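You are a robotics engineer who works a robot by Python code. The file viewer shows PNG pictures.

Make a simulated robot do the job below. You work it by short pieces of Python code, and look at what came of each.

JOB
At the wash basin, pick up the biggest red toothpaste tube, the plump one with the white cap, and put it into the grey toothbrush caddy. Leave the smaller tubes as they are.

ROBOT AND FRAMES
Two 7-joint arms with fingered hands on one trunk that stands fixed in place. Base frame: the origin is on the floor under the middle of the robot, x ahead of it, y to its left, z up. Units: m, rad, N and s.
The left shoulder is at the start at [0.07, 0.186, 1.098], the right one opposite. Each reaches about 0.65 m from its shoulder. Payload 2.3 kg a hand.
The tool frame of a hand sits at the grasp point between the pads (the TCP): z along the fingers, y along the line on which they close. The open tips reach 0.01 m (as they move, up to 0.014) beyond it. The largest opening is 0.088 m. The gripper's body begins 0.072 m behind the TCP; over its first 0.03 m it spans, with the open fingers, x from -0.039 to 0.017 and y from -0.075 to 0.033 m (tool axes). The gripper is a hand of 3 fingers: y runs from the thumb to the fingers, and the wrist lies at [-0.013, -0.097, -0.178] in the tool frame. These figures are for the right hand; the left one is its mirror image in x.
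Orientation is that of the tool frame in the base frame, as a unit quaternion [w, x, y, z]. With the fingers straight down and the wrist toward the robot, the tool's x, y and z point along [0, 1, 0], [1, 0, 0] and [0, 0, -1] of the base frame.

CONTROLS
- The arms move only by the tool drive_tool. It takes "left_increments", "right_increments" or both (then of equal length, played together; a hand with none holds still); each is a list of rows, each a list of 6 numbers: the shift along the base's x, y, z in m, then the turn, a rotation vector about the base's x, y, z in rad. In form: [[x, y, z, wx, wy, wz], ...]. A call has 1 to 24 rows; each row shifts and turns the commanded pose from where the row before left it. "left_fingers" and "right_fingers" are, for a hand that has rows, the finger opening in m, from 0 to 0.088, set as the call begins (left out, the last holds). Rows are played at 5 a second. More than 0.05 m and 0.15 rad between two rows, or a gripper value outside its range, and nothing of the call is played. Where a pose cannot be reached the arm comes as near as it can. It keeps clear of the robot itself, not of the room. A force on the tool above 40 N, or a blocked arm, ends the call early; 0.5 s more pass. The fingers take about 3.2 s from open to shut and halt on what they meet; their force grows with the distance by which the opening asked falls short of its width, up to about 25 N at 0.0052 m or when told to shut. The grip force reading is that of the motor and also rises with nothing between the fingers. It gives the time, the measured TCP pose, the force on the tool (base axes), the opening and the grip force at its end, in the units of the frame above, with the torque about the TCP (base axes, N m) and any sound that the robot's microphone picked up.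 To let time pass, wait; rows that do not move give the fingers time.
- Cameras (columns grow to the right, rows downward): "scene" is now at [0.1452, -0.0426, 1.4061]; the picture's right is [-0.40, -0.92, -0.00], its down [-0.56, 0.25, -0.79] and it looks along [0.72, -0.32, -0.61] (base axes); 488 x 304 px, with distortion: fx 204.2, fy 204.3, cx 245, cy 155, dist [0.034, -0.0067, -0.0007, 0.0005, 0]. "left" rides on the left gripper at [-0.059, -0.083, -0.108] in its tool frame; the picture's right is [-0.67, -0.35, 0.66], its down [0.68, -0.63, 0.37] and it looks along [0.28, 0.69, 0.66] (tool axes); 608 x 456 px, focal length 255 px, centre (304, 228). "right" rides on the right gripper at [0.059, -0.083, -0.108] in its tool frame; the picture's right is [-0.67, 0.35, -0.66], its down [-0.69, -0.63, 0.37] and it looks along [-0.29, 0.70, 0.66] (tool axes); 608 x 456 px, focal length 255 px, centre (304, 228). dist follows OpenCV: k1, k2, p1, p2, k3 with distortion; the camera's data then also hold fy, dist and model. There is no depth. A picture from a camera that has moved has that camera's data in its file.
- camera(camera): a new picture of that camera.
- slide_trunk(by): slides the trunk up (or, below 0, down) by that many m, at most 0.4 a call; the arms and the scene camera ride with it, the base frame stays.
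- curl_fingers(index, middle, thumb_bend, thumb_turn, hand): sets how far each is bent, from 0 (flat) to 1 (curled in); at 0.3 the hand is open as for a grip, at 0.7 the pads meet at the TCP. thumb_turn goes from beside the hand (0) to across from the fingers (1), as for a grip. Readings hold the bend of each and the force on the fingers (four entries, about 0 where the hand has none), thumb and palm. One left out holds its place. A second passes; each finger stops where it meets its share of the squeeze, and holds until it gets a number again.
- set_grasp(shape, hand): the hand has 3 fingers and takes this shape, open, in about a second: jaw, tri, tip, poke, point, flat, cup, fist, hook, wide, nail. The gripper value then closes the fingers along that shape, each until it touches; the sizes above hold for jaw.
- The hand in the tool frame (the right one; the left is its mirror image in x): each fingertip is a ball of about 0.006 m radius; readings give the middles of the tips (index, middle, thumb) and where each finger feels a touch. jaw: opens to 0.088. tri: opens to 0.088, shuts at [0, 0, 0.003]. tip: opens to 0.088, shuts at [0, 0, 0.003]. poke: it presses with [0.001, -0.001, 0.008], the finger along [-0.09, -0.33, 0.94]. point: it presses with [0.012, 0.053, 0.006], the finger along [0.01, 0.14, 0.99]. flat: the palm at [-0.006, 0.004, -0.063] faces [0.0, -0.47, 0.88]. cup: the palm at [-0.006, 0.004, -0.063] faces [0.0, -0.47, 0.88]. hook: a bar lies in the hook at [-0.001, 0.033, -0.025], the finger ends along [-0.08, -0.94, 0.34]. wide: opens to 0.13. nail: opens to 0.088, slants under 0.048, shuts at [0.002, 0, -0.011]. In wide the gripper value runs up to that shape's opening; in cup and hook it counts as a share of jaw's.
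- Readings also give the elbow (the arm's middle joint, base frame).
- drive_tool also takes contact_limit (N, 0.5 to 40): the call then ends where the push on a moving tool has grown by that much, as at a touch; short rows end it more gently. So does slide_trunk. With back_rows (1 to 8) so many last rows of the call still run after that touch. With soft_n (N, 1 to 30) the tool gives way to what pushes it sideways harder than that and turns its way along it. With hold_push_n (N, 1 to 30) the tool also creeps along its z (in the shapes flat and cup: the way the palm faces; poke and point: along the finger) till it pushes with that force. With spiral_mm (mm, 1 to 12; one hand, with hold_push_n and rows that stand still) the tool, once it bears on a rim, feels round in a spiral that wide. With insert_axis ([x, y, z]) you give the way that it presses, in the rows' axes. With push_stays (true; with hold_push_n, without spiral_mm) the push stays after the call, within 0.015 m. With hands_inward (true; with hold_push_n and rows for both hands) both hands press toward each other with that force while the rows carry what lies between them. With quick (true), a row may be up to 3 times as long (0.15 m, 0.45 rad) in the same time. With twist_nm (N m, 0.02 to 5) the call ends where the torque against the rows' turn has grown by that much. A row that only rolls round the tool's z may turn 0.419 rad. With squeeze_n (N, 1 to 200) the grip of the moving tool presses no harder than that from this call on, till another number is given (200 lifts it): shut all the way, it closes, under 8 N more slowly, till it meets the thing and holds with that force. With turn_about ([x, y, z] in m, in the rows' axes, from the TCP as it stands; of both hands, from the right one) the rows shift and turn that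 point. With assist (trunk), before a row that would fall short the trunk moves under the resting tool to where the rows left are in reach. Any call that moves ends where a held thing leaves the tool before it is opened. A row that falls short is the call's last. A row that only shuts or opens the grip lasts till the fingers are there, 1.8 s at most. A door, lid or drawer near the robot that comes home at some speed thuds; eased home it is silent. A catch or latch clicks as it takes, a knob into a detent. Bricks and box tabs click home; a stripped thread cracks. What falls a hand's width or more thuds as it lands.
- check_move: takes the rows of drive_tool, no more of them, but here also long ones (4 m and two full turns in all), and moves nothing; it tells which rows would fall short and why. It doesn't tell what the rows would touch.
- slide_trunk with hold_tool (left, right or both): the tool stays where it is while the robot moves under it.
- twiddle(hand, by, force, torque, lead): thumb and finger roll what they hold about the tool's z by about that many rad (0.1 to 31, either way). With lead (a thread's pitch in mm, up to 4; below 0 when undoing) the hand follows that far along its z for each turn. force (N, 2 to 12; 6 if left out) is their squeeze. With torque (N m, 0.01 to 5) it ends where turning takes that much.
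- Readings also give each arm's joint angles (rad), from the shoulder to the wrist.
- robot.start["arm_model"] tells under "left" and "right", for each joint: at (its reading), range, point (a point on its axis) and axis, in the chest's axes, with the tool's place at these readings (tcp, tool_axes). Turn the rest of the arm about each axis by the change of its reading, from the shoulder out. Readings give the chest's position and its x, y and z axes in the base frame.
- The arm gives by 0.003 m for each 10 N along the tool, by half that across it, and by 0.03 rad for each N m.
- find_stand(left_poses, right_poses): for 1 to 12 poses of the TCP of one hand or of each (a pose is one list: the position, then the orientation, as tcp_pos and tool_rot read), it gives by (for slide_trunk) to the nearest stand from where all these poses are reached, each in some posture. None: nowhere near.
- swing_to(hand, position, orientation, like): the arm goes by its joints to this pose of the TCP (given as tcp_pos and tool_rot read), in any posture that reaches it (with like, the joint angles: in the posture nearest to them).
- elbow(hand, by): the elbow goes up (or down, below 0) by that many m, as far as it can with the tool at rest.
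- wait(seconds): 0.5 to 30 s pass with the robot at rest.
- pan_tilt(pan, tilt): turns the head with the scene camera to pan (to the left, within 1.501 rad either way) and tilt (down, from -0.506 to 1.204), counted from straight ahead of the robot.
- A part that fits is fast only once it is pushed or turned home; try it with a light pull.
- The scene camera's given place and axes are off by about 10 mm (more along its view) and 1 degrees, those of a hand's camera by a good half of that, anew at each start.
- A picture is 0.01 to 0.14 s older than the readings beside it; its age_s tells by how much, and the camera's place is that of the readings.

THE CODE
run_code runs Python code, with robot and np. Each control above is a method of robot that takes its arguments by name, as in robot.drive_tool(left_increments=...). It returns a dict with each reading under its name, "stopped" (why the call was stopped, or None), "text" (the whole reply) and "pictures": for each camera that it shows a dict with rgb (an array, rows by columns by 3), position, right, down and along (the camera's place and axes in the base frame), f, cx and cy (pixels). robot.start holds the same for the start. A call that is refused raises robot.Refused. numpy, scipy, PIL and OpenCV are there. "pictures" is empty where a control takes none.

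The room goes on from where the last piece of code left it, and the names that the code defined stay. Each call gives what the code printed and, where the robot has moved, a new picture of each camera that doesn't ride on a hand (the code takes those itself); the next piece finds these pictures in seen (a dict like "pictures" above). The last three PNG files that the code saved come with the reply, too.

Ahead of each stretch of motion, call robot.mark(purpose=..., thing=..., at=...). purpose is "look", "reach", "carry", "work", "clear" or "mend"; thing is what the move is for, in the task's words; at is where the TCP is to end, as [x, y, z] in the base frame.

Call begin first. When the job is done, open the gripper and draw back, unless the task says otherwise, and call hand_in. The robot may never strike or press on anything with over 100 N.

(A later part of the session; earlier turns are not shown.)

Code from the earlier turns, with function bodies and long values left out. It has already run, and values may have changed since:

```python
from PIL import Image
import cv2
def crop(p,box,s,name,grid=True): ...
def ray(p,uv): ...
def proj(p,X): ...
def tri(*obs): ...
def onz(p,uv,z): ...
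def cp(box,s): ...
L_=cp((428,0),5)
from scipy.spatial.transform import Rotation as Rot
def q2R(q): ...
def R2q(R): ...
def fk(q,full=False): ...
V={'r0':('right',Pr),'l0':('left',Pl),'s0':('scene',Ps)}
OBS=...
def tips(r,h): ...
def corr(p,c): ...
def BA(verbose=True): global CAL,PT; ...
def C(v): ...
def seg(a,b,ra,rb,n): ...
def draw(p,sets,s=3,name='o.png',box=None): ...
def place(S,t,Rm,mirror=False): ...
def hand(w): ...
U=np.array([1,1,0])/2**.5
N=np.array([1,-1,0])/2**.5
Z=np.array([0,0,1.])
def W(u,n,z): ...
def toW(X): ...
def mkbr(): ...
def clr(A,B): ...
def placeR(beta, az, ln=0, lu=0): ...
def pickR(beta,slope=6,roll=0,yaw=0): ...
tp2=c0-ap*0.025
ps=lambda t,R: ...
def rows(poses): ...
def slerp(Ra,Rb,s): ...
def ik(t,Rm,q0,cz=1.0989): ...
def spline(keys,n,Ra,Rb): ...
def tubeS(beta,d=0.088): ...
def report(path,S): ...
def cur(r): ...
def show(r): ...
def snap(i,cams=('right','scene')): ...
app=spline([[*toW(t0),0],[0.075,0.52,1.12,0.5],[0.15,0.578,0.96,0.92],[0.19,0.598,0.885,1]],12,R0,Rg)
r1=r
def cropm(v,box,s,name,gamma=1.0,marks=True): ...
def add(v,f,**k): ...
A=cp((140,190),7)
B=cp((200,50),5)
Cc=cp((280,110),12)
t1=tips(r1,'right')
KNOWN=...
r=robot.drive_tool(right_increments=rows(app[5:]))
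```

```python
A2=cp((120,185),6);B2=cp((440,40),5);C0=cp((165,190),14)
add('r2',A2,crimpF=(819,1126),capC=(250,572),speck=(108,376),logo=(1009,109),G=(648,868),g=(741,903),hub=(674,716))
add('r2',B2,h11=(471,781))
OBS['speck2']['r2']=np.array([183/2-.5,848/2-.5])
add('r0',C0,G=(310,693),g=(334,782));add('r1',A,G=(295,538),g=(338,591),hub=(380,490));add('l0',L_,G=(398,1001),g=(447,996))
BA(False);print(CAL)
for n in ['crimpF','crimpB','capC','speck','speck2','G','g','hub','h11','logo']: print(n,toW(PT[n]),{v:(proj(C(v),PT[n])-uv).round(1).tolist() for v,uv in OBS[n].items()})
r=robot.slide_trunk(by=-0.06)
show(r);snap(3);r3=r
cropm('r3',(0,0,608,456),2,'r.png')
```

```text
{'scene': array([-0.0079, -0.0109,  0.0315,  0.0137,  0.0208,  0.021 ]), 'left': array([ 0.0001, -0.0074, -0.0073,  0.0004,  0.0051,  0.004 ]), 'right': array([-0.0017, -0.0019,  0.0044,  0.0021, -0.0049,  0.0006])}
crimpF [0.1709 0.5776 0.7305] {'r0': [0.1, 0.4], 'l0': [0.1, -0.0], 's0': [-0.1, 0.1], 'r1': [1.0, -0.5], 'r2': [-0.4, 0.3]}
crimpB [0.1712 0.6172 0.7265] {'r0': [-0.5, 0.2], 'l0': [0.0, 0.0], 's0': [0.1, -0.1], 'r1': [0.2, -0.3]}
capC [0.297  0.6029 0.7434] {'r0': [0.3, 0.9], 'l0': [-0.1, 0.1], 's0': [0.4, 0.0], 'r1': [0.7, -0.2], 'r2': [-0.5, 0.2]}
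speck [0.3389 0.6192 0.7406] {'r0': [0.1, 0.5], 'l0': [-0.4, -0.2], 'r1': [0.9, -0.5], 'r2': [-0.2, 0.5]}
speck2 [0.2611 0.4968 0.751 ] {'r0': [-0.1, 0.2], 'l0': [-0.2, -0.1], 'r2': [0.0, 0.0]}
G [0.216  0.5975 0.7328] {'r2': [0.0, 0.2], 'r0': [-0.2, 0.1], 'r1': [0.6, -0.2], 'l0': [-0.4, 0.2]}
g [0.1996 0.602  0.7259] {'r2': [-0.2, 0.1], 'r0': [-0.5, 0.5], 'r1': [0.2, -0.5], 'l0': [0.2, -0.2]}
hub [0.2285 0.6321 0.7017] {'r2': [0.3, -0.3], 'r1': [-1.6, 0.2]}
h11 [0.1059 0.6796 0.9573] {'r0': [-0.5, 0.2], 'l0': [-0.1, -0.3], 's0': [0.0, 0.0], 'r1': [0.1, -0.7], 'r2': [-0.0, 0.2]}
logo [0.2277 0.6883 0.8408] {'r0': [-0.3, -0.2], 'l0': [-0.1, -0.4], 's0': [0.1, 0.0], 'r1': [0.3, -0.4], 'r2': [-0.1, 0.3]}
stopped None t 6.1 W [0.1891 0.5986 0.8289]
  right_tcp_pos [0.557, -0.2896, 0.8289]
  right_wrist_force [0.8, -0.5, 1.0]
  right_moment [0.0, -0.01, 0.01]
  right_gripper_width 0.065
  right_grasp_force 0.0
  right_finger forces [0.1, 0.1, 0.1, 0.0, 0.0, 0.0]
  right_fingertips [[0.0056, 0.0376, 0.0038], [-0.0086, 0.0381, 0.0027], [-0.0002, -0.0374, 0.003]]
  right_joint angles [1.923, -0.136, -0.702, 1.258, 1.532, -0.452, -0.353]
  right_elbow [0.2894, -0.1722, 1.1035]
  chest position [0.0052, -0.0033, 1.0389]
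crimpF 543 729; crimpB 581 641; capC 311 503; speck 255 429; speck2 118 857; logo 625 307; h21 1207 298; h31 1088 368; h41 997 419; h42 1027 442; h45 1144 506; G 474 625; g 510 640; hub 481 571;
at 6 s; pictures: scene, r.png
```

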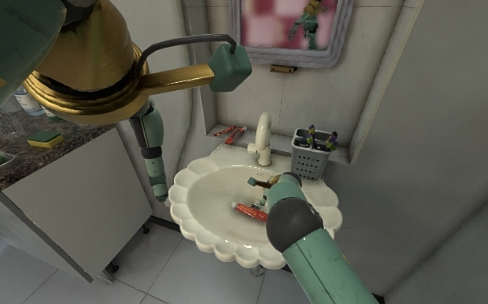

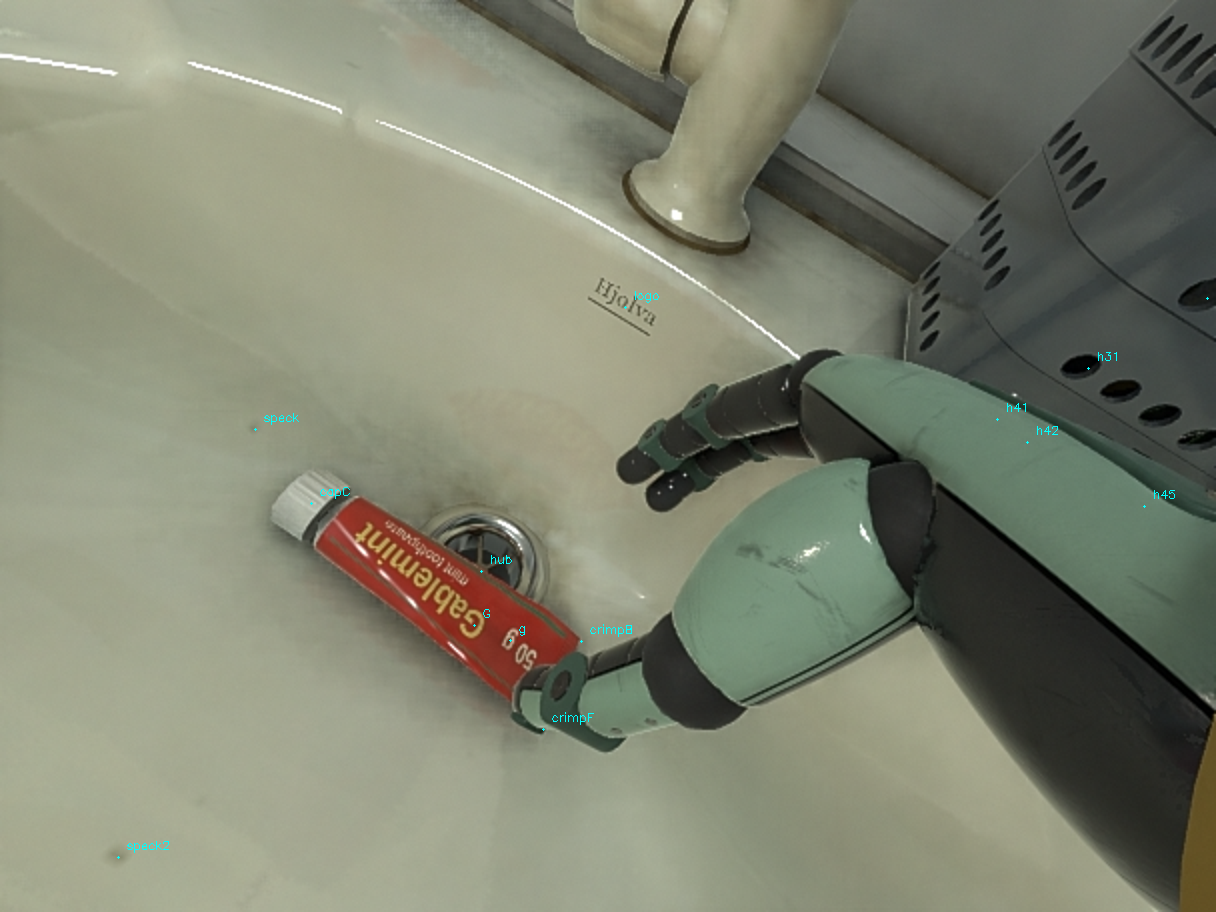

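```python
snap(3,('left',))
cropm('r3',(125,220,305,370),7,'a.png',marks=False)
from scipy.ndimage import map_coordinates,gaussian_filter
def projN(p,X):
    d=X-p['position'];zc=d@p['along'];return np.stack([p['cx']+p['f']*(d@p['right'])/zc,p['cy']+p['f']*(d@p['down'])/zc],-1)
def sweep(u,n,views,zs,half=0.006):
    g=np.linspace(-half,half,17);du,dn=np.meshgrid(g,g);best=[]
    ref=views[0]
    for z in zs:
      for sl in (0,0.15,0.3,0.45):
        X=(u+du)[...,None]*U+(n+dn)[...,None]*N+(z+sl*du-0.1*dn)[...,None]*Z
        Pp=[]
        for v in views:
            uv=projN(CC[v],X);a=map_coordinates(G[v],[uv[...,1],uv[...,0]],order=1);a=a-a.mean();Pp.append(a/np.linalg.norm(a))
        best.append((np.mean([(Pp[i]*Pp[j]).sum() for i in range(len(Pp)) for j in range(i)]),z,sl))
    return max(best)
vs=['r3','r2','r1','r0','l0'];CC={v:C(v) for v in vs}
G={v:gaussian_filter(CC[v]['rgb'][...,1].astype(float),s) for v,s in zip(vs,(1.5,1.2,0.5,0.2,0.6))}
for u in np.arange(0.185,0.285,0.007): print(round(u,3),np.round(sweep(u,0.6+(u-0.2)*0.04,vs,np.arange(0.715,0.77,0.0005)),4))
x,y=proj(C('l3'),PT['G']).astype(int);cropm('l3',(x-70,y-40,x+50,y+40),9,'b.png',marks=False)
cropm('s3',(225,185,285,230),16,'c.png',marks=False)
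```

```text
0.185 [0.8779 0.726  0.45  ]
0.192 [0.8259 0.7275 0.    ]
0.199 [0.8132 0.728  0.45  ]
0.206 [0.889 0.73  0.45 ]
0.213 [0.9187 0.733  0.3   ]
0.22 [0.8919 0.737  0.15  ]
0.227 [0.8451 0.7375 0.15  ]
0.234 [0.7772 0.7385 0.45  ]
0.241 [0.8157 0.739  0.    ]
0.248 [0.7628 0.7385 0.45  ]
0.255 [0.7135 0.7465 0.    ]
0.262 [0.7227 0.7495 0.45  ]
0.269 [0.8236 0.7515 0.    ]
0.276 [0.7566 0.77   0.45  ]
0.283 [0.8546 0.76   0.45  ]
at 6 s; pictures: a.png, b.png, c.png
```

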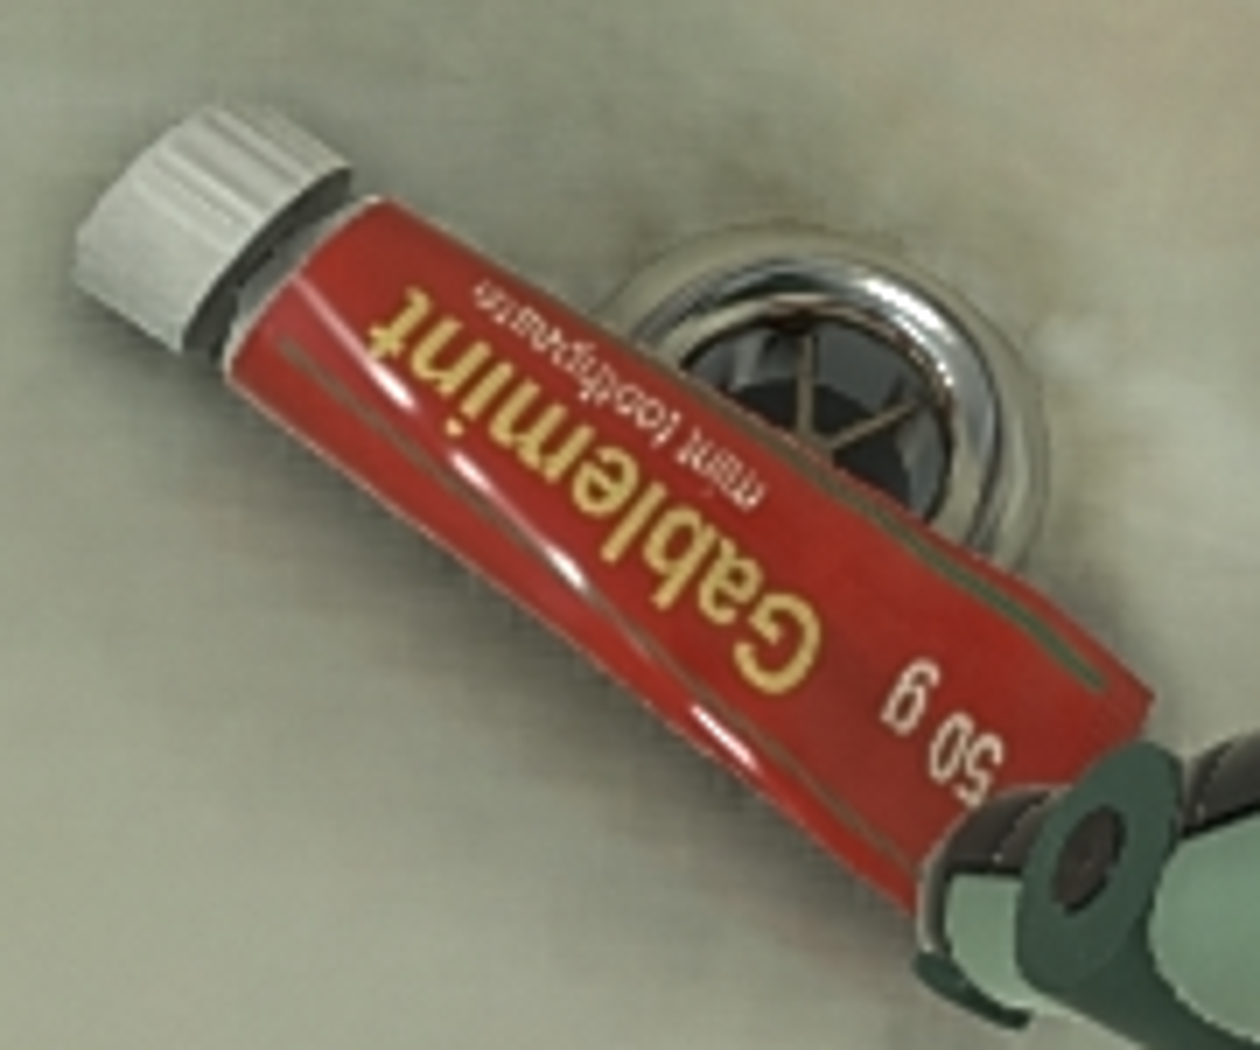

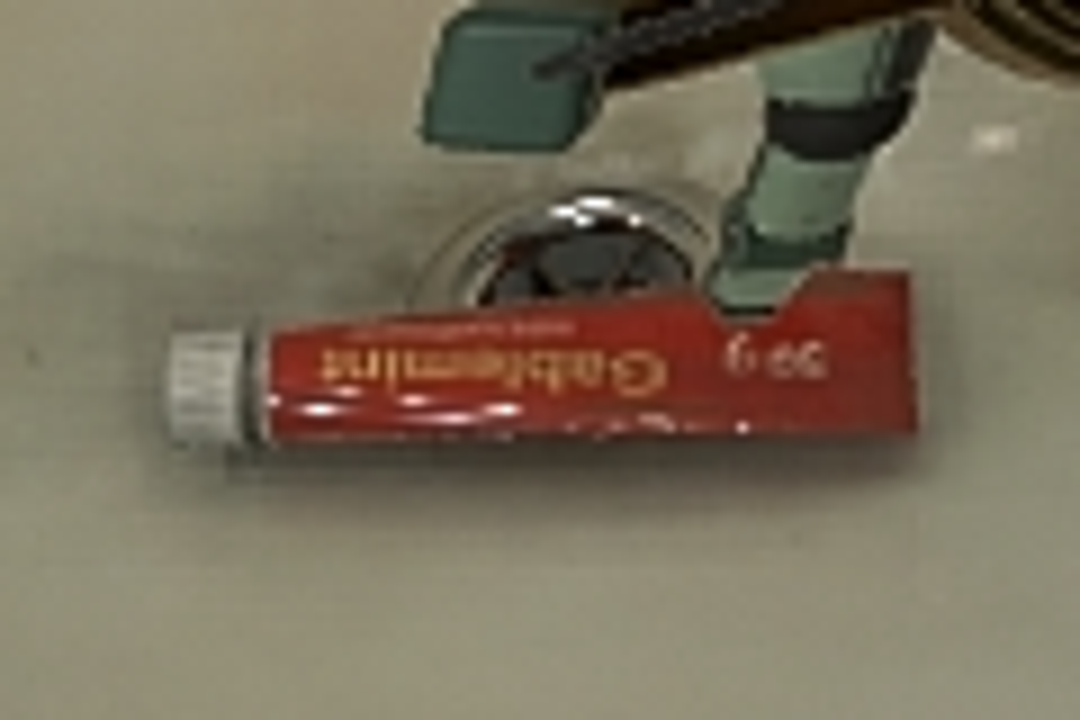

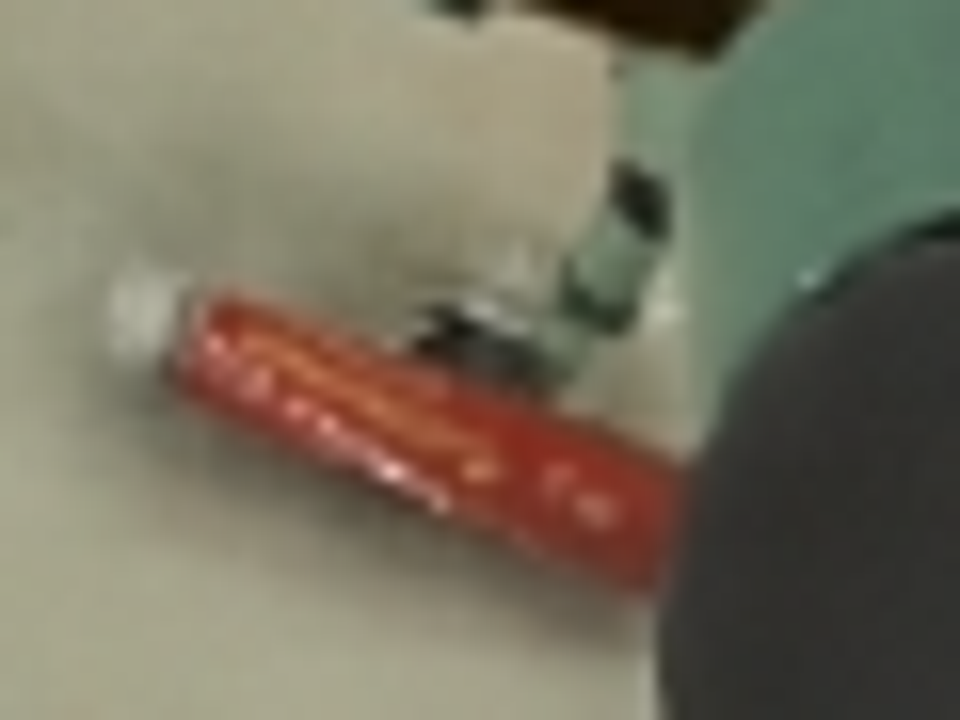

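```python
A3=cp((125,220),7);F2=cp((0,0),2)
add('r3',A3,crimpB=(1156,697),capC=(213,226),G=(778,645),g=(910,694),hub=(806,458))
add('r3',F2,speck=(253,427),speck2=(117,856),logo=(623,309),h31=(1081,365),h21=(1200,294))
L3=cp((x-70,y-40),9)
add('l3',L3,crimpB=(912,270),crimpF=(920,431),capC=(207,388),G=(636,374),g=(739,357),speck=(34,353))
BA(False);print(CAL)
for n in ['crimpF','crimpB','capC','speck','speck2','G','g','hub','h11','h31','logo','yb','gb']: print(n,toW(PT[n]),{v:(proj(C(v),PT[n])-uv).round(1).tolist() for v,uv in OBS[n].items()})
cm=(PT['crimpF']+PT['crimpB'])/2;cmw,cw=toW(cm),toW(PT['capC'])
ug=0.229;ng=np.interp(ug,[cmw[0],cw[0]],[cmw[1],cw[1]]);zg=np.interp(ug,[0.2,cw[0]],[PT['g'][2]-0.002,cw[2]])
tg=W(ug,ng,zg);Rg=pickR(13,10.5,6,-2.5);print(toW(tg))
t,Rm=cur(r3)
pa=spline([[*toW(t),0],[*toW(tg-Rg[:,2]*0.025),1]],4,Rm,Rg)
report(pa+[(tg,Rg)],hand(0.052))
print(robot.check_move(right_increments=rows(pa+[(tg-Z*0.005,Rg)]))['text'])
```

```text
{'scene': array([-0.0081, -0.0114,  0.0315,  0.0133,  0.0211,  0.0238]), 'left': array([ 0.0002, -0.0072, -0.0072,  0.0021,  0.0037,  0.0055]), 'right': array([-0.0016, -0.0017,  0.0044,  0.0019, -0.005 ,  0.0042])}
crimpF [0.1713 0.5772 0.7311] {'r0': [0.1, 0.4], 'l0': [0.4, 0.0], 's0': [-0.0, 0.0], 'r1': [1.0, -0.5], 'r2': [-0.4, 0.3], 'l3': [-0.3, -0.0]}
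crimpB [0.172  0.6184 0.7242] {'r0': [-0.2, 0.4], 'l0': [0.1, 0.0], 's0': [0.1, -0.1], 'r1': [0.5, -0.3], 'r3': [0.1, 0.2], 'l3': [-0.6, 0.2]}
capC [0.2976 0.6031 0.7426] {'r0': [0.2, 1.1], 'l0': [0.1, 0.2], 's0': [0.4, 0.1], 'r1': [0.6, 0.0], 'r2': [-0.6, 0.2], 'r3': [0.0, -0.2], 'l3': [-0.1, -0.1]}
speck [0.337  0.6173 0.746 ] {'r0': [0.1, 0.4], 'l0': [0.2, -0.5], 'r1': [0.8, -0.5], 'r2': [-0.8, 0.4], 'r3': [0.3, 0.0], 'l3': [-0.4, 0.2]}
speck2 [0.2617 0.4969 0.7513] {'r0': [-0.0, 0.3], 'l0': [-0.1, -0.2], 'r2': [-0.1, -0.3], 'r3': [0.1, 0.2]}
G [0.2166 0.5974 0.733 ] {'r2': [-0.3, -0.1], 'r0': [-0.2, 0.1], 'r1': [0.5, -0.3], 'l0': [-0.3, 0.2], 'r3': [0.4, 0.2], 'l3': [-0.2, -0.0]}
g [0.2001 0.602  0.7264] {'r2': [-0.1, -0.4], 'r0': [-0.4, 0.5], 'r1': [0.3, -0.6], 'l0': [0.3, -0.3], 'r3': [0.1, 0.6], 'l3': [-0.4, 0.0]}
hub [0.2291 0.632  0.7012] {'r2': [0.0, -0.4], 'r1': [-1.7, 0.3], 'r3': [0.2, -0.0]}
h11 [0.1058 0.6789 0.9571] {'r0': [-0.7, 0.2], 'l0': [0.4, -0.1], 's0': [0.0, 0.1], 'r1': [-0.2, -0.6], 'r2': [-0.1, -0.1]}
h31 [0.1061 0.686  0.9026] {'r0': [-0.2, 0.1], 'l0': [-0.3, -0.2], 's0': [0.0, 0.1], 'r1': [0.2, -0.7], 'r3': [0.1, 0.3]}
logo [0.2281 0.6899 0.8385] {'r0': [-0.2, 0.2], 'l0': [0.2, -0.3], 's0': [0.2, 0.2], 'r1': [0.4, -0.2], 'r2': [-0.6, 0.3], 'r3': [0.1, -0.2]}
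yb [0.089  0.7019 1.0567] {'r0': [-0.0, 0.0], 's0': [-0.0, -0.1]}
gb [0.0922 0.6673 1.0461] {'r0': [-0.1, 0.1], 's0': [-0.1, -0.2]}
[0.229  0.6002 0.7298]
[0.189 0.599 0.829] wr [0.112 0.513 0.997] 0.386 [0.111, 0.072, 0.043, 0.058]
[0.197 0.6   0.81 ] wr [0.119 0.515 0.977] 0.39 [0.122, 0.077, 0.05, 0.06]
[0.204 0.6   0.791] wr [0.125 0.517 0.958] 0.395 [0.133, 0.083, 0.062, 0.06]
[0.211 0.601 0.772] wr [0.132 0.518 0.939] 0.4 [0.141, 0.085, 0.077, 0.065]
[0.219 0.602 0.753] wr [0.138 0.52  0.92 ] 0.405 [0.15, 0.089, 0.088, 0.066]
[0.229 0.6   0.73 ] wr [0.148 0.518 0.897] 0.408 [0.165, 0.101, 0.1, 0.056]
every row is in reach
right fingertips at the last pose, as now bent (base frame): [[0.616, -0.285, 0.717], [0.607, -0.294, 0.713], [0.561, -0.234, 0.724]]
at 6 s; pictures: scene
```

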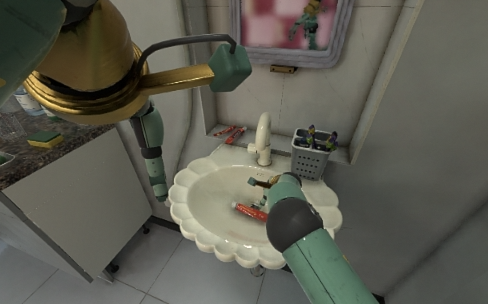

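```python
robot.mark(purpose='reach',thing='biggest red toothpaste tube',at=tg.tolist())
r=robot.drive_tool(right_increments=rows(pa),right_fingers=0.05)
show(r);snap(4,('right','left','scene'));r4=r
print(toW(tips(r,'right')),Rot.from_matrix(Rg@cur(r)[1].T).as_rotvec())
t,Rm=cur(r)
T=np.array([np.r_[x,0.006] for x in tips(r,'right')]);T2=T.copy();T2[:,:3]+=tg-t
draw(C('r4'),[(T,(0,255,255)),(T2,(255,255,0))],4,'a.png',(100,170,400,420))
x,y=proj(C('l4'),PT['G']).astype(int)
draw(C('l4'),[(T,(0,255,255)),(T2,(255,255,0))],8,'b.png',(x-70,y-50,x+50,y+40))
```

```text
stopped None t 7.6 W [0.2208 0.6053 0.7525]
  right_tcp_pos [0.5841, -0.2719, 0.7525]
  right_wrist_force [-0.5, -0.1, 0.0]
  right_moment [-0.01, 0.01, 0.0]
  right_gripper_width 0.05
  right_grasp_force 0.2
  right_finger forces [0.0, 0.0, 0.0, 0.0, 0.0, 0.0]
  right_fingertips [[0.005, 0.0308, 0.0032], [-0.0081, 0.031, 0.0039], [-0.0001, -0.0302, 0.0033]]
  right_joint angles [1.593, -0.073, -0.724, 0.86, 1.428, -0.394, -0.021]
  right_elbow [0.3017, -0.1822, 1.0263]
  chest position [0.0056, -0.0029, 1.0389]
[[0.2259 0.6359 0.7483]
 [0.2141 0.6352 0.7425]
 [0.2227 0.575  0.7526]] [ 0.0008 -0.0053 -0.    ]
at 8 s; pictures: scene, a.png, b.png
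```

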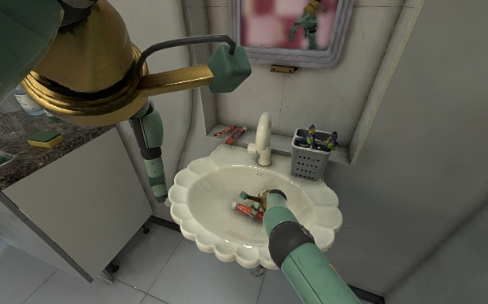

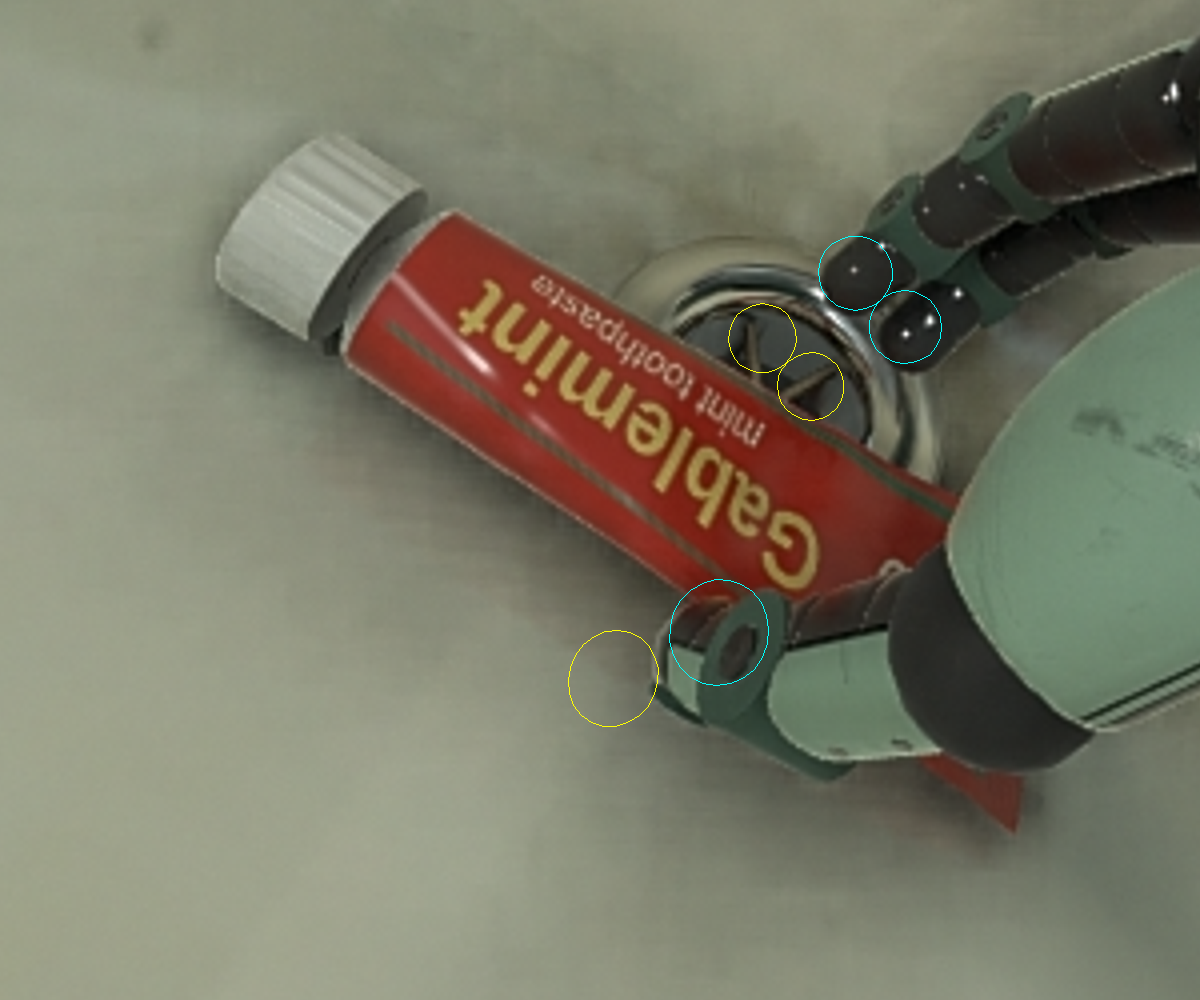

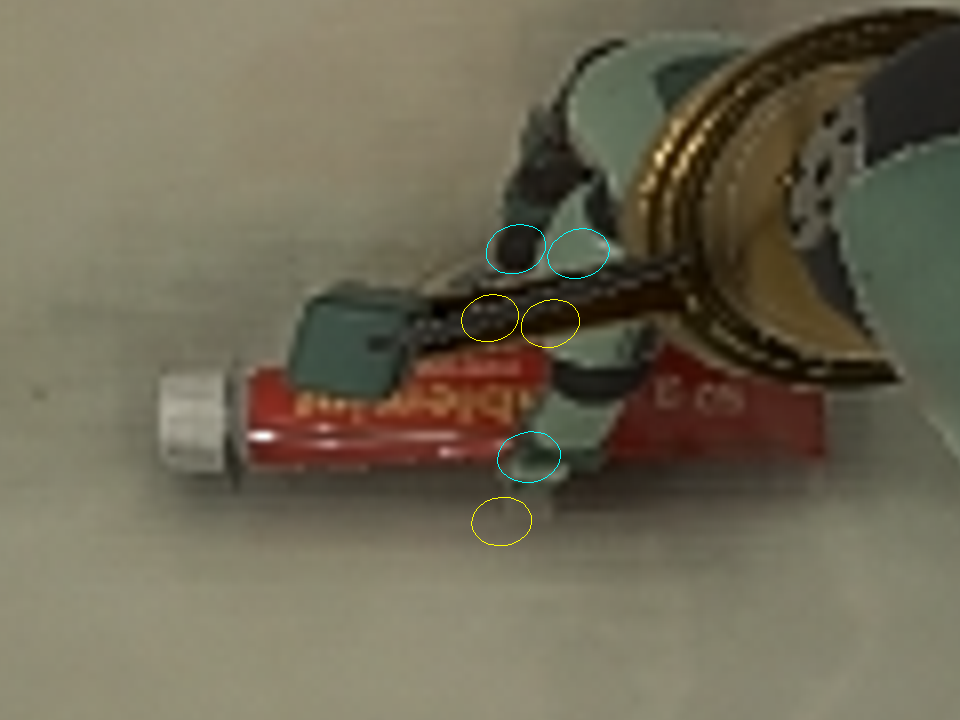

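```python
A4=cp((100,170),4)
add('r4',A4,crimpF=(1015,834),capC=(322,238),G=(780,552),speck=(148,35))
t4=tips(r4,'right');KNOWN+=[('r4',t4[0],A4(858,274),1.0),('r4',t4[1],A4(912,333),1.0)]
add('r4',A4,idot=(531,391),e=(655,425),t=(476,322));add('r3',A3,idot=(455,429),e=(607,483),t=(390,340));add('r2',A2,e=(523,757),t=(375,660))
BA(False);print(CAL)
for n in ['crimpF','crimpB','capC','speck','G','g','e','t','hub']: print(n,toW(PT[n]),{v:(proj(C(v),PT[n])-uv).round(1).tolist() for v,uv in OBS[n].items()})
vs=['r4','r3','r2','r1','l3'];CC={v:C(v) for v in vs}
G={v:gaussian_filter(CC[v]['rgb'][...,1].astype(float),s) for v,s in zip(vs,(2,1.3,1.0,0.4,0.6))}
for u in np.arange(0.213,0.275,0.007): print(round(u,3),np.round(sweep(u,0.6+(u-0.2)*0.04,vs,np.arange(0.715,0.77,0.0005)),4))
for z in (0.708,0.714,0.72):
    print(z,toW(onz(C('r4'),A4(745,237),z)),toW(onz(C('r3'),A3(790,222),z)),toW(onz(C('r4'),A4(943,460),z)),toW(onz(C('r3'),A3(1050,465),z)),toW(onz(C('l3'),L3(590,172),z)),toW(onz(C('r4'),A4(850,278),z)))
```

```text
{'scene': array([-0.0074, -0.0121,  0.0319,  0.0109,  0.0197,  0.0218]), 'left': array([-0.0003, -0.0076, -0.0062, -0.0004,  0.0059,  0.0045]), 'right': array([-0.0012, -0.0021,  0.0067, -0.    , -0.007 ,  0.0023])}
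crimpF [0.171  0.5775 0.729 ] {'r0': [-0.0, 0.3], 'l0': [0.4, 0.1], 's0': [0.0, 0.0], 'r1': [0.7, -0.3], 'r2': [-0.9, 1.4], 'l3': [-0.2, 0.1], 'r4': [0.2, -0.5]}
crimpB [0.1717 0.62   0.7211] {'r0': [-0.0, 0.3], 'l0': [0.1, -0.2], 's0': [0.2, -0.2], 'r1': [0.7, -0.4], 'r3': [-0.2, 0.4], 'l3': [-0.5, 0.0]}
capC [0.2994 0.6055 0.7357] {'r0': [0.2, 1.0], 'l0': [-0.3, 0.4], 's0': [0.3, 0.3], 'r1': [0.6, 0.0], 'r2': [-0.9, 0.1], 'r3': [-0.3, 0.5], 'l3': [-0.3, 0.2], 'r4': [0.6, -0.5]}
speck [0.3382 0.6188 0.742 ] {'r0': [0.2, 0.1], 'l0': [-0.1, -0.6], 'r1': [0.8, -0.8], 'r2': [-1.3, 0.5], 'r3': [-0.4, 0.5], 'l3': [-0.6, 0.2], 'r4': [1.0, -0.2]}
G [0.2167 0.5994 0.7267] {'r2': [-0.6, 0.1], 'r0': [-0.2, 0.4], 'r1': [0.7, 0.1], 'l0': [-0.2, 0.4], 'r3': [-0.2, 1.0], 'l3': [0.1, 0.3], 'r4': [0.4, -1.6]}
g [0.1998 0.6036 0.7228] {'r2': [-0.2, -0.4], 'r0': [-0.2, 0.5], 'r1': [0.6, -0.6], 'l0': [0.4, -0.6], 'r3': [-0.2, 0.8], 'l3': [-0.2, -0.1]}
e [0.2424 0.6009 0.7416] {'r4': [-0.2, -0.7], 'r3': [0.1, 0.8], 'r2': [0.2, 0.3]}
t [0.2725 0.603  0.7395] {'r4': [-0.2, -0.4], 'r3': [0.5, 1.2], 'r2': [-0.3, -0.2]}
hub [0.229  0.6336 0.6983] {'r2': [0.1, -0.5], 'r1': [-1.4, 0.2], 'r3': [0.2, 0.1]}
0.213 [0.8452 0.731  0.    ]
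0.22 [0.7643 0.7355 0.45  ]
0.227 [0.7619 0.7355 0.    ]
0.234 [0.7215 0.735  0.45  ]
0.241 [0.7527 0.7355 0.    ]
0.248 [0.7191 0.736  0.3   ]
0.255 [0.6705 0.74   0.45  ]
0.262 [0.6795 0.742  0.15  ]
0.269 [0.7799 0.7495 0.45  ]
0.708 [0.2466 0.6612 0.708 ] [0.2502 0.6597 0.708 ] [0.1925 0.6365 0.708 ] [0.1983 0.6473 0.708 ] [0.2273 0.6661 0.708 ] [0.2234 0.6645 0.708 ]
0.714 [0.2461 0.657  0.714 ] [0.2491 0.6565 0.714 ] [0.194  0.6331 0.714 ] [0.1985 0.6444 0.714 ] [0.2266 0.6623 0.714 ] [0.2239 0.66   0.714 ]
0.72 [0.2458 0.6527 0.72  ] [0.2481 0.6533 0.72  ] [0.1955 0.6297 0.72  ] [0.1988 0.6416 0.72  ] [0.2258 0.6584 0.72  ] [0.2243 0.6556 0.72  ]
at 8 s; pictures: none, as the robot has not moved
```

```python
tg=W(0.229,0.601,0.726)
d=tg-cur(r4)[0]
robot.mark(purpose='reach',thing='biggest red toothpaste tube',at=tg.tolist())
r=robot.drive_tool(right_increments=[np.r_[d*f,0,0,0].tolist() for f in (0.2,0.2,0.18,0.14,0.1,0.07,0.06,0.05)],contact_limit=3)
show(r);print(r['text'][:300]);snap(5,('right',));r5=r
print(toW(tips(r,'right')))
cropm('r5',(100,120,420,400),4,'a.png')
```

```text
stopped stopped in row 7 (right hand): the force on the tool changed by as much as was asked; the commanded pose now lies on the row's line, as far along as the tool got t 9.5 W [0.2259 0.6004 0.7294]
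  right_tcp_pos [0.5843, -0.2648, 0.7294]
  right_wrist_force [0.3, -0.3, 0.6]
  right_moment [0.04, 0.05, -0.01]
  right_gripper_width 0.0498
  right_grasp_force 0.1
  right_finger forces [0.1, 0.0, 0.0, 0.0, 1.1, 0.0]
  right_fingertips [[0.005, 0.0308, 0.0032], [-0.0081, 0.031, 0.0039], [0.0004, -0.0318, 0.0031]]
  right_joint angles [1.489, -0.063, -0.757, 0.735, 1.381, -0.377, 0.098]
  right_elbow [0.2987, -0.1873, 1.0047]
  chest position [0.0054, -0.0028, 1.0389]
t: 9.5
left_tcp_pos: [0.3987, -0.029, 1.1775]
left_tool_rot: [-0.002, 0.707, 0.707, 0.0]
left_wrist_force: [-0.3, 0.2, -0.4]
left_moment: [-0.03, -0.04, -0.01]
left_gripper_width: 0.0875
left_grasp_force: 0.0
left_shape: jaw
left_bend: [0.3, 0.3, 0.3, 0.97]
left_finger forces: [0.0, 0.1, 0.0, 0.0, 0
[[0.2311 0.631  0.7251]
 [0.2193 0.6304 0.7194]
 [0.2282 0.5685 0.7301]]
crimpF 1154 1016; crimpB 1167 730; capC 372 350; speck 179 126; G 879 698; g 983 736; hub 828 555; idot 604 518; e 744 555; t 542 442;
at 10 s; pictures: scene, a.png
```

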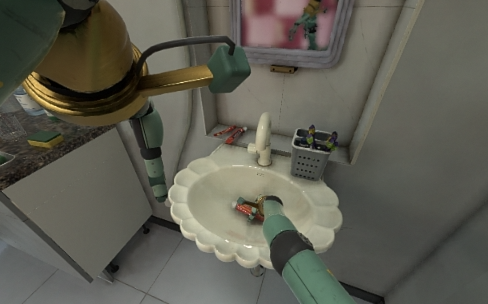

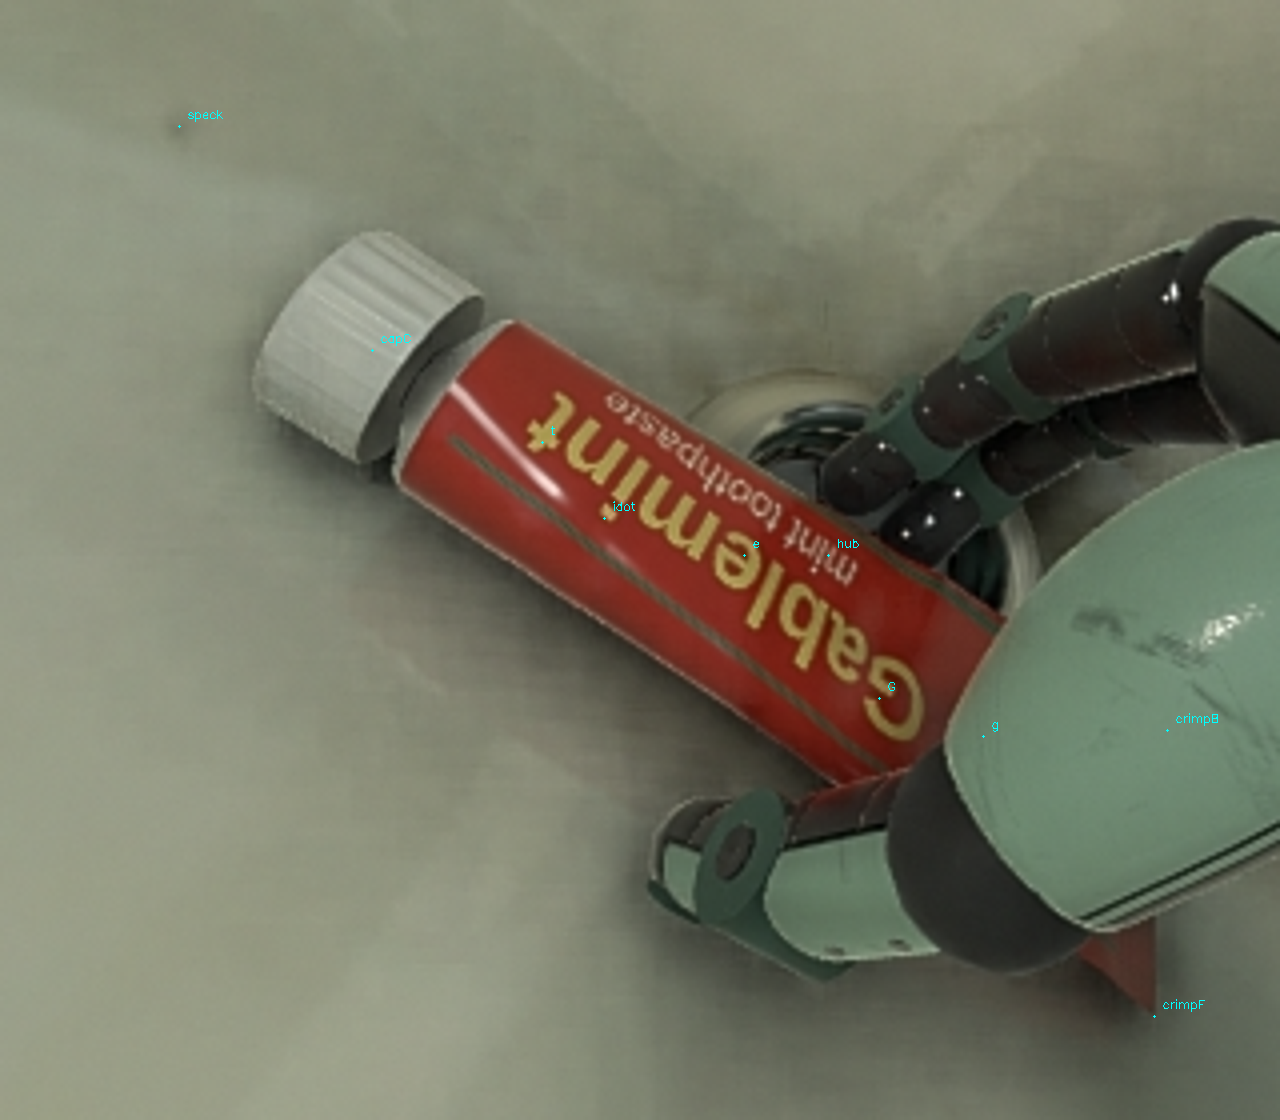

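```python
A5=cp((100,120),4)
add('r5',A5,crimpF=(1155,1014),capC=(369,346),G=(881,700),speck=(178,124),idot=(609,510),e=(746,551),t=(546,437))
BA(False);print(CAL)
for n in ['crimpF','crimpB','capC','speck','G','g','e','t','idot','hub']: print(n,toW(PT[n]),{v:(proj(C(v),PT[n])-uv).round(1).tolist() for v,uv in OBS[n].items()})
snap(5,('left','scene'))
T=np.array([np.r_[x,0.006] for x in tips(r5,'right')])
x,y=proj(C('l5'),PT['G']).astype(int)
draw(C('l5'),[(T,(0,255,255))],8,'b.png',(x-70,y-50,x+50,y+40))
# silhouette tangents in the cross-section u=0.228
import math
def red(p):
    a=p['rgb'].astype(float);return (a[...,0]-a[...,1])/(a[...,0]+a[...,1]+1)
for v in ['r0','r1','r2','r3','r4','r5','l0','l3']:
    p=C(v);ns=np.arange(0.57,0.63,0.0002);X=np.array([W(0.232,n,0.728) for n in ns]);uv=projN(p,X)
    val=map_coordinates(red(p),[uv[:,1],uv[:,0]],order=1);m=ns[val>0.25];o=toW(p['position'])
    print(v,m.min().round(4),m.max().round(4),'view slope dn/dz',((0.6-o[1])/(o[2]-0.728-0.15*(o[0]-0.232))).round(2))
```

```text
{'scene': array([-0.0076, -0.0123,  0.032 ,  0.0109,  0.0205,  0.0237]), 'left': array([-0.0002, -0.0074, -0.0063,  0.0009,  0.0053,  0.0057]), 'right': array([-0.0011, -0.0022,  0.0063, -0.0008, -0.007 ,  0.0045])}
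crimpF [0.1712 0.5773 0.7295] {'r0': [0.1, 0.3], 'l0': [0.4, 0.1], 's0': [0.0, 0.0], 'r1': [0.8, -0.4], 'r2': [-0.8, 1.2], 'l3': [-0.2, 0.1], 'r4': [0.2, -0.7], 'r5': [-0.0, 0.2]}
crimpB [0.1718 0.6196 0.7216] {'r0': [0.0, 0.3], 'l0': [0.1, -0.2], 's0': [0.2, -0.2], 'r1': [0.8, -0.4], 'r3': [-0.2, 0.4], 'l3': [-0.5, 0.0]}
capC [0.2993 0.605  0.7373] {'r0': [0.3, 0.9], 'l0': [-0.3, 0.3], 's0': [0.3, 0.2], 'r1': [0.6, -0.1], 'r2': [-1.0, 0.1], 'r3': [-0.6, 0.3], 'l3': [-0.3, 0.1], 'r4': [0.2, -0.9], 'r5': [0.4, 0.3]}
speck [0.338  0.6185 0.743 ] {'r0': [0.2, 0.1], 'l0': [-0.0, -0.6], 'r1': [0.8, -0.7], 'r2': [-1.2, 0.6], 'r3': [-0.4, 0.5], 'l3': [-0.5, 0.2], 'r4': [0.8, -0.5], 'r5': [0.0, 0.2]}
G [0.2167 0.5988 0.7277] {'r2': [-0.5, 0.4], 'r0': [-0.2, 0.4], 'r1': [0.7, 0.1], 'l0': [-0.1, 0.5], 'r3': [-0.2, 1.2], 'l3': [0.1, 0.4], 'r4': [0.5, -1.3], 'r5': [-0.1, -0.2]}
g [0.2    0.6033 0.7234] {'r2': [-0.2, -0.4], 'r0': [-0.1, 0.5], 'r1': [0.6, -0.6], 'l0': [0.4, -0.5], 'r3': [-0.2, 0.8], 'l3': [-0.3, -0.1]}
e [0.2425 0.6003 0.7435] {'r4': [-0.1, -1.3], 'r3': [0.0, 0.6], 'r2': [0.1, 0.2], 'r5': [0.0, 0.2]}
t [0.2718 0.6019 0.7429] {'r4': [0.1, -1.0], 'r3': [0.4, 1.1], 'r2': [-0.3, 0.0], 'r5': [-0.2, 0.1]}
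idot [0.26   0.5971 0.7422] {'r4': [0.2, -1.6], 'r3': [-0.1, 0.9], 'r5': [-0.1, 0.3]}
hub [0.2291 0.6332 0.699 ] {'r2': [0.1, -0.5], 'r1': [-1.4, 0.2], 'r3': [0.2, 0.1]}
r0 0.5928 0.619 view slope dn/dz 0.34
r1 0.5916 0.6176 view slope dn/dz 0.33
r2 0.5872 0.6192 view slope dn/dz 0.24
r3 0.5876 0.6198 view slope dn/dz 0.31
r4 0.5866 0.6194 view slope dn/dz 0.41
r5 0.5874 0.6206 view slope dn/dz 0.51
l0 0.586 0.6198 view slope dn/dz 0.49
l3 0.5866 0.6238 view slope dn/dz 0.54
at 10 s; pictures: b.png
```

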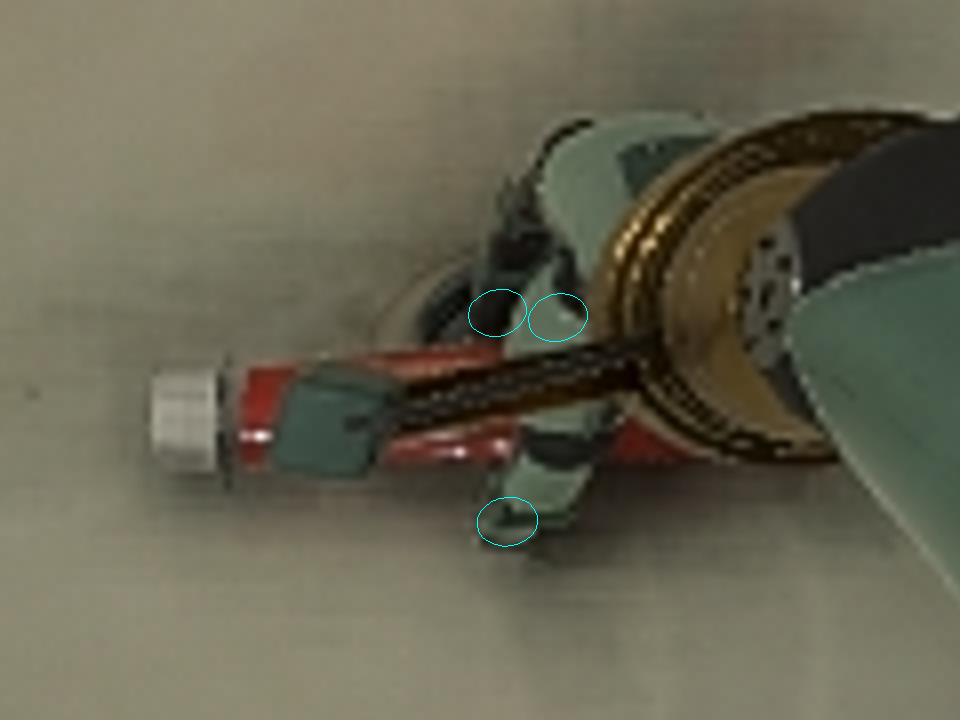

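```python
d=W(0.0,0.0022,-0.003)
robot.mark(purpose='reach',thing='biggest red toothpaste tube',at=(cur(r5)[0]+d).tolist())
r=robot.drive_tool(right_increments=[np.r_[d*f,0,0,0].tolist() for f in (0.4,0.4,0.2,0,0,0,0)],right_fingers=0.0,squeeze_n=10)
print(r['text']);snap(6,('right',));r6=r
print(toW(tips(r,'right')))
cropm('r6',(100,120,420,400),4,'a.png')
```

```text
t: 11.4
left_tcp_pos: [0.3982, -0.0298, 1.1765]
left_tool_rot: [-0.002, 0.707, 0.707, 0.0]
left_wrist_force: [0.1, 0.6, -0.4]
left_mean force: [0.22, -0.01, 0.12]
left_moment: [0.0, -0.02, -0.02]
left_gripper_width: 0.0875
left_grasp_force: 0.0
left_shape: jaw
left_bend: [0.3, 0.3, 0.3, 0.97]
left_finger forces: [0.0, 0.0, 0.0, 0.0, 0.0, 0.0]
left_fingertips: [[-0.0056, 0.0488, 0.0023], [0.0087, 0.0495, 0.0036], [0.0, -0.0502, 0.0017]]
left_joint angles: [2.559, -0.243, 1.433, 0.49, 1.92, 1.759, -2.398]
left_elbow: [0.1929, 0.1076, 1.2193]
right_tcp_pos: [0.5878, -0.2652, 0.7262]
right_tool_rot: [-0.123, 0.912, 0.354, 0.167]
right_wrist_force: [2.1, -0.3, 2.2]
right_mean force: [-0.14, -0.04, 4.54]
right_moment: [0.01, 0.01, 0.02]
right_gripper_width: 0.0229
right_grasp_force: 9.7
right_shape: jaw
right_bend: [0.65, 0.64, 0.56, 1.0]
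right_finger forces: [0.9, 2.3, 0.0, 0.1, 2.8, 0.0]
right_fingertips: [[0.0051, 0.0128, 0.0023], [-0.0091, 0.0122, 0.0034], [0.0007, -0.0205, 0.0021]]
right_touch: [[0.0066, 0.0165, -0.0129], [-0.0131, 0.0102, 0.0087], [-0.0022, -0.0195, 0.0051]]
right_joint angles: [1.466, -0.052, -0.778, 0.693, 1.363, -0.389, 0.14]
right_elbow: [0.2954, -0.1886, 0.998]
right joints allow a turn about the tool's z of: [0.0, 0.0]
trunk travel left (down, up): [-0.597, 0.243]
chest position: [0.0049, -0.0016, 1.0393]
chest axes: [[1.0, 0.0, -0.0048], [0.0, 1.0, 0.0014], [0.0048, -0.0014, 1.0]]
head pan, tilt: [-0.412, 0.656]
[[0.2334 0.616  0.7247]
 [0.2208 0.6144 0.7182]
 [0.2301 0.5826 0.7267]]
crimpF 1144 1029; crimpB 1159 738; capC 350 353; speck 155 128; G 867 708; g 972 745; hub 817 561; idot 590 519; e 730 560; t 526 445;
at 11 s; pictures: scene, a.png
```

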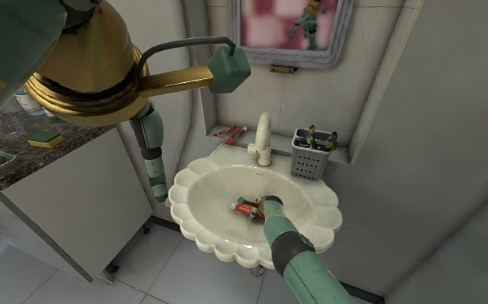

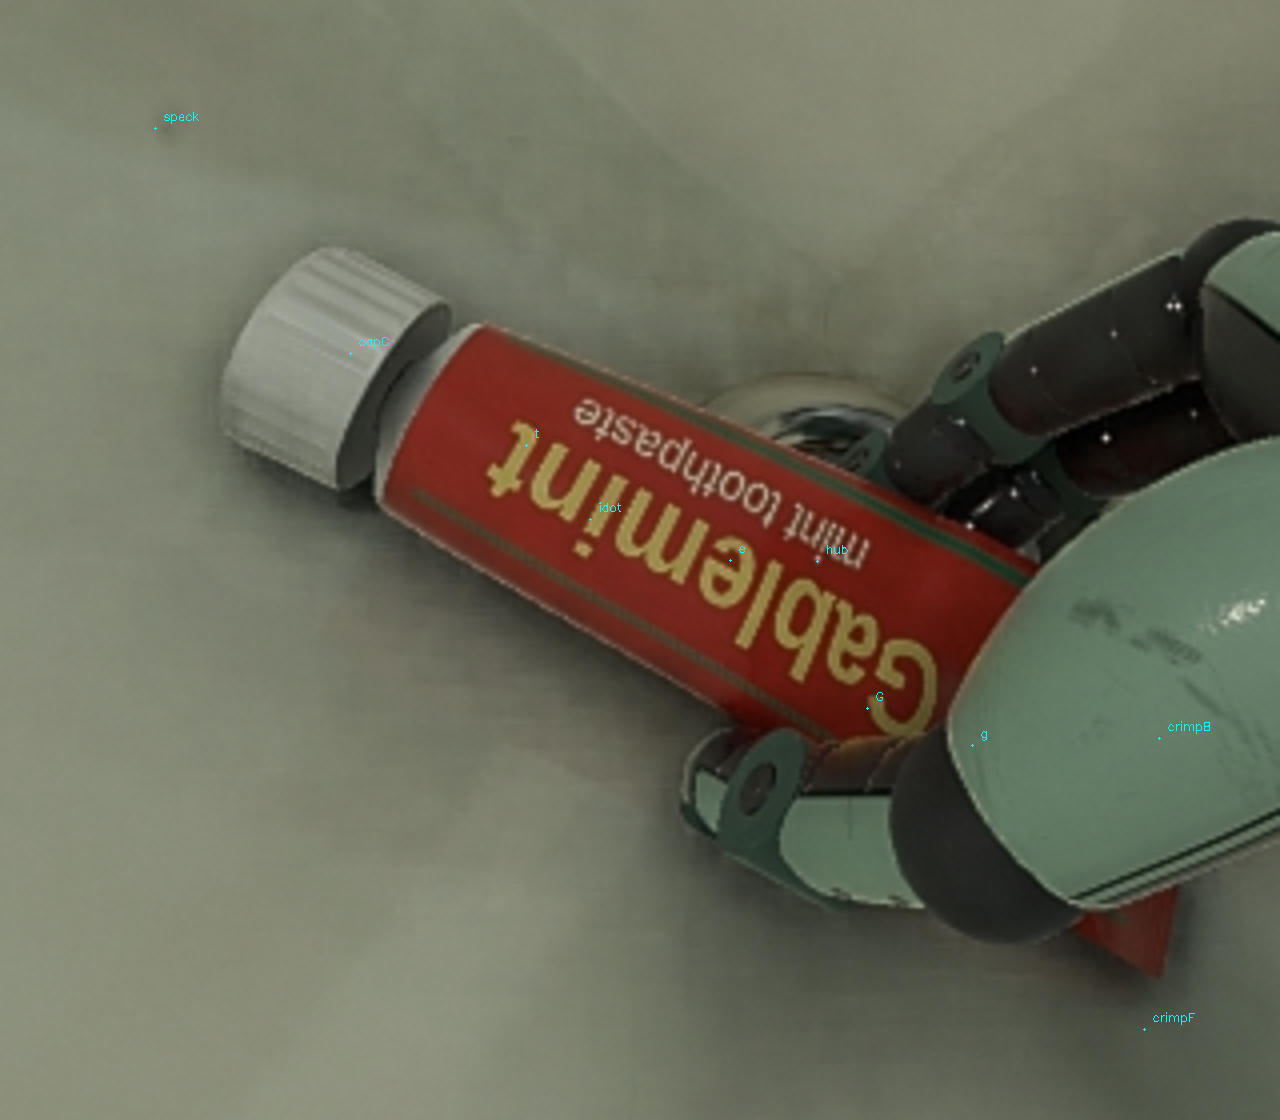

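```python
robot.mark(purpose='carry',thing='biggest red toothpaste tube',at=tp2.tolist())
r=robot.drive_tool(right_increments=[np.r_[W(-0.3*z,0,z),0,0,0].tolist() for z in (0.002,0.003,0.005,0.008,0.008)])
show(r);print(r.get('right_touch'));snap(7,('right','left','scene'));r7=r
cropm('r7',(100,120,420,400),4,'a.png',marks=False)
x,y=proj(C('l7'),cur(r)[0]).astype(int);cropm('l7',(x-80,y-60,min(608,x+60),y+40),8,'b.png',marks=False)
```

```text
stopped None t 13.6 W [0.2174 0.6015 0.7524]
  right_tcp_pos [0.579, -0.2716, 0.7524]
  right_wrist_force [0.9, -1.2, -1.2]
  right_moment [-0.02, -0.02, 0.0]
  right_gripper_width 0.0061
  right_grasp_force 4.4
  right_finger forces [1.0, 0.0, 0.0, 0.0, 1.1, 0.2]
  right_fingertips [[0.0036, 0.0049, 0.0018], [-0.0091, 0.0015, 0.0017], [0.0002, -0.0093, 0.0013]]
  right_joint angles [1.621, -0.07, -0.675, 0.902, 1.433, -0.368, -0.077]
  right_elbow [0.2996, -0.1865, 1.0345]
  chest position [0.0055, -0.0012, 1.0388]
[[0.0072, 0.0016, -0.002], None, [0.0022, -0.006, -0.0018]]
at 14 s; pictures: scene, a.png, b.png
```

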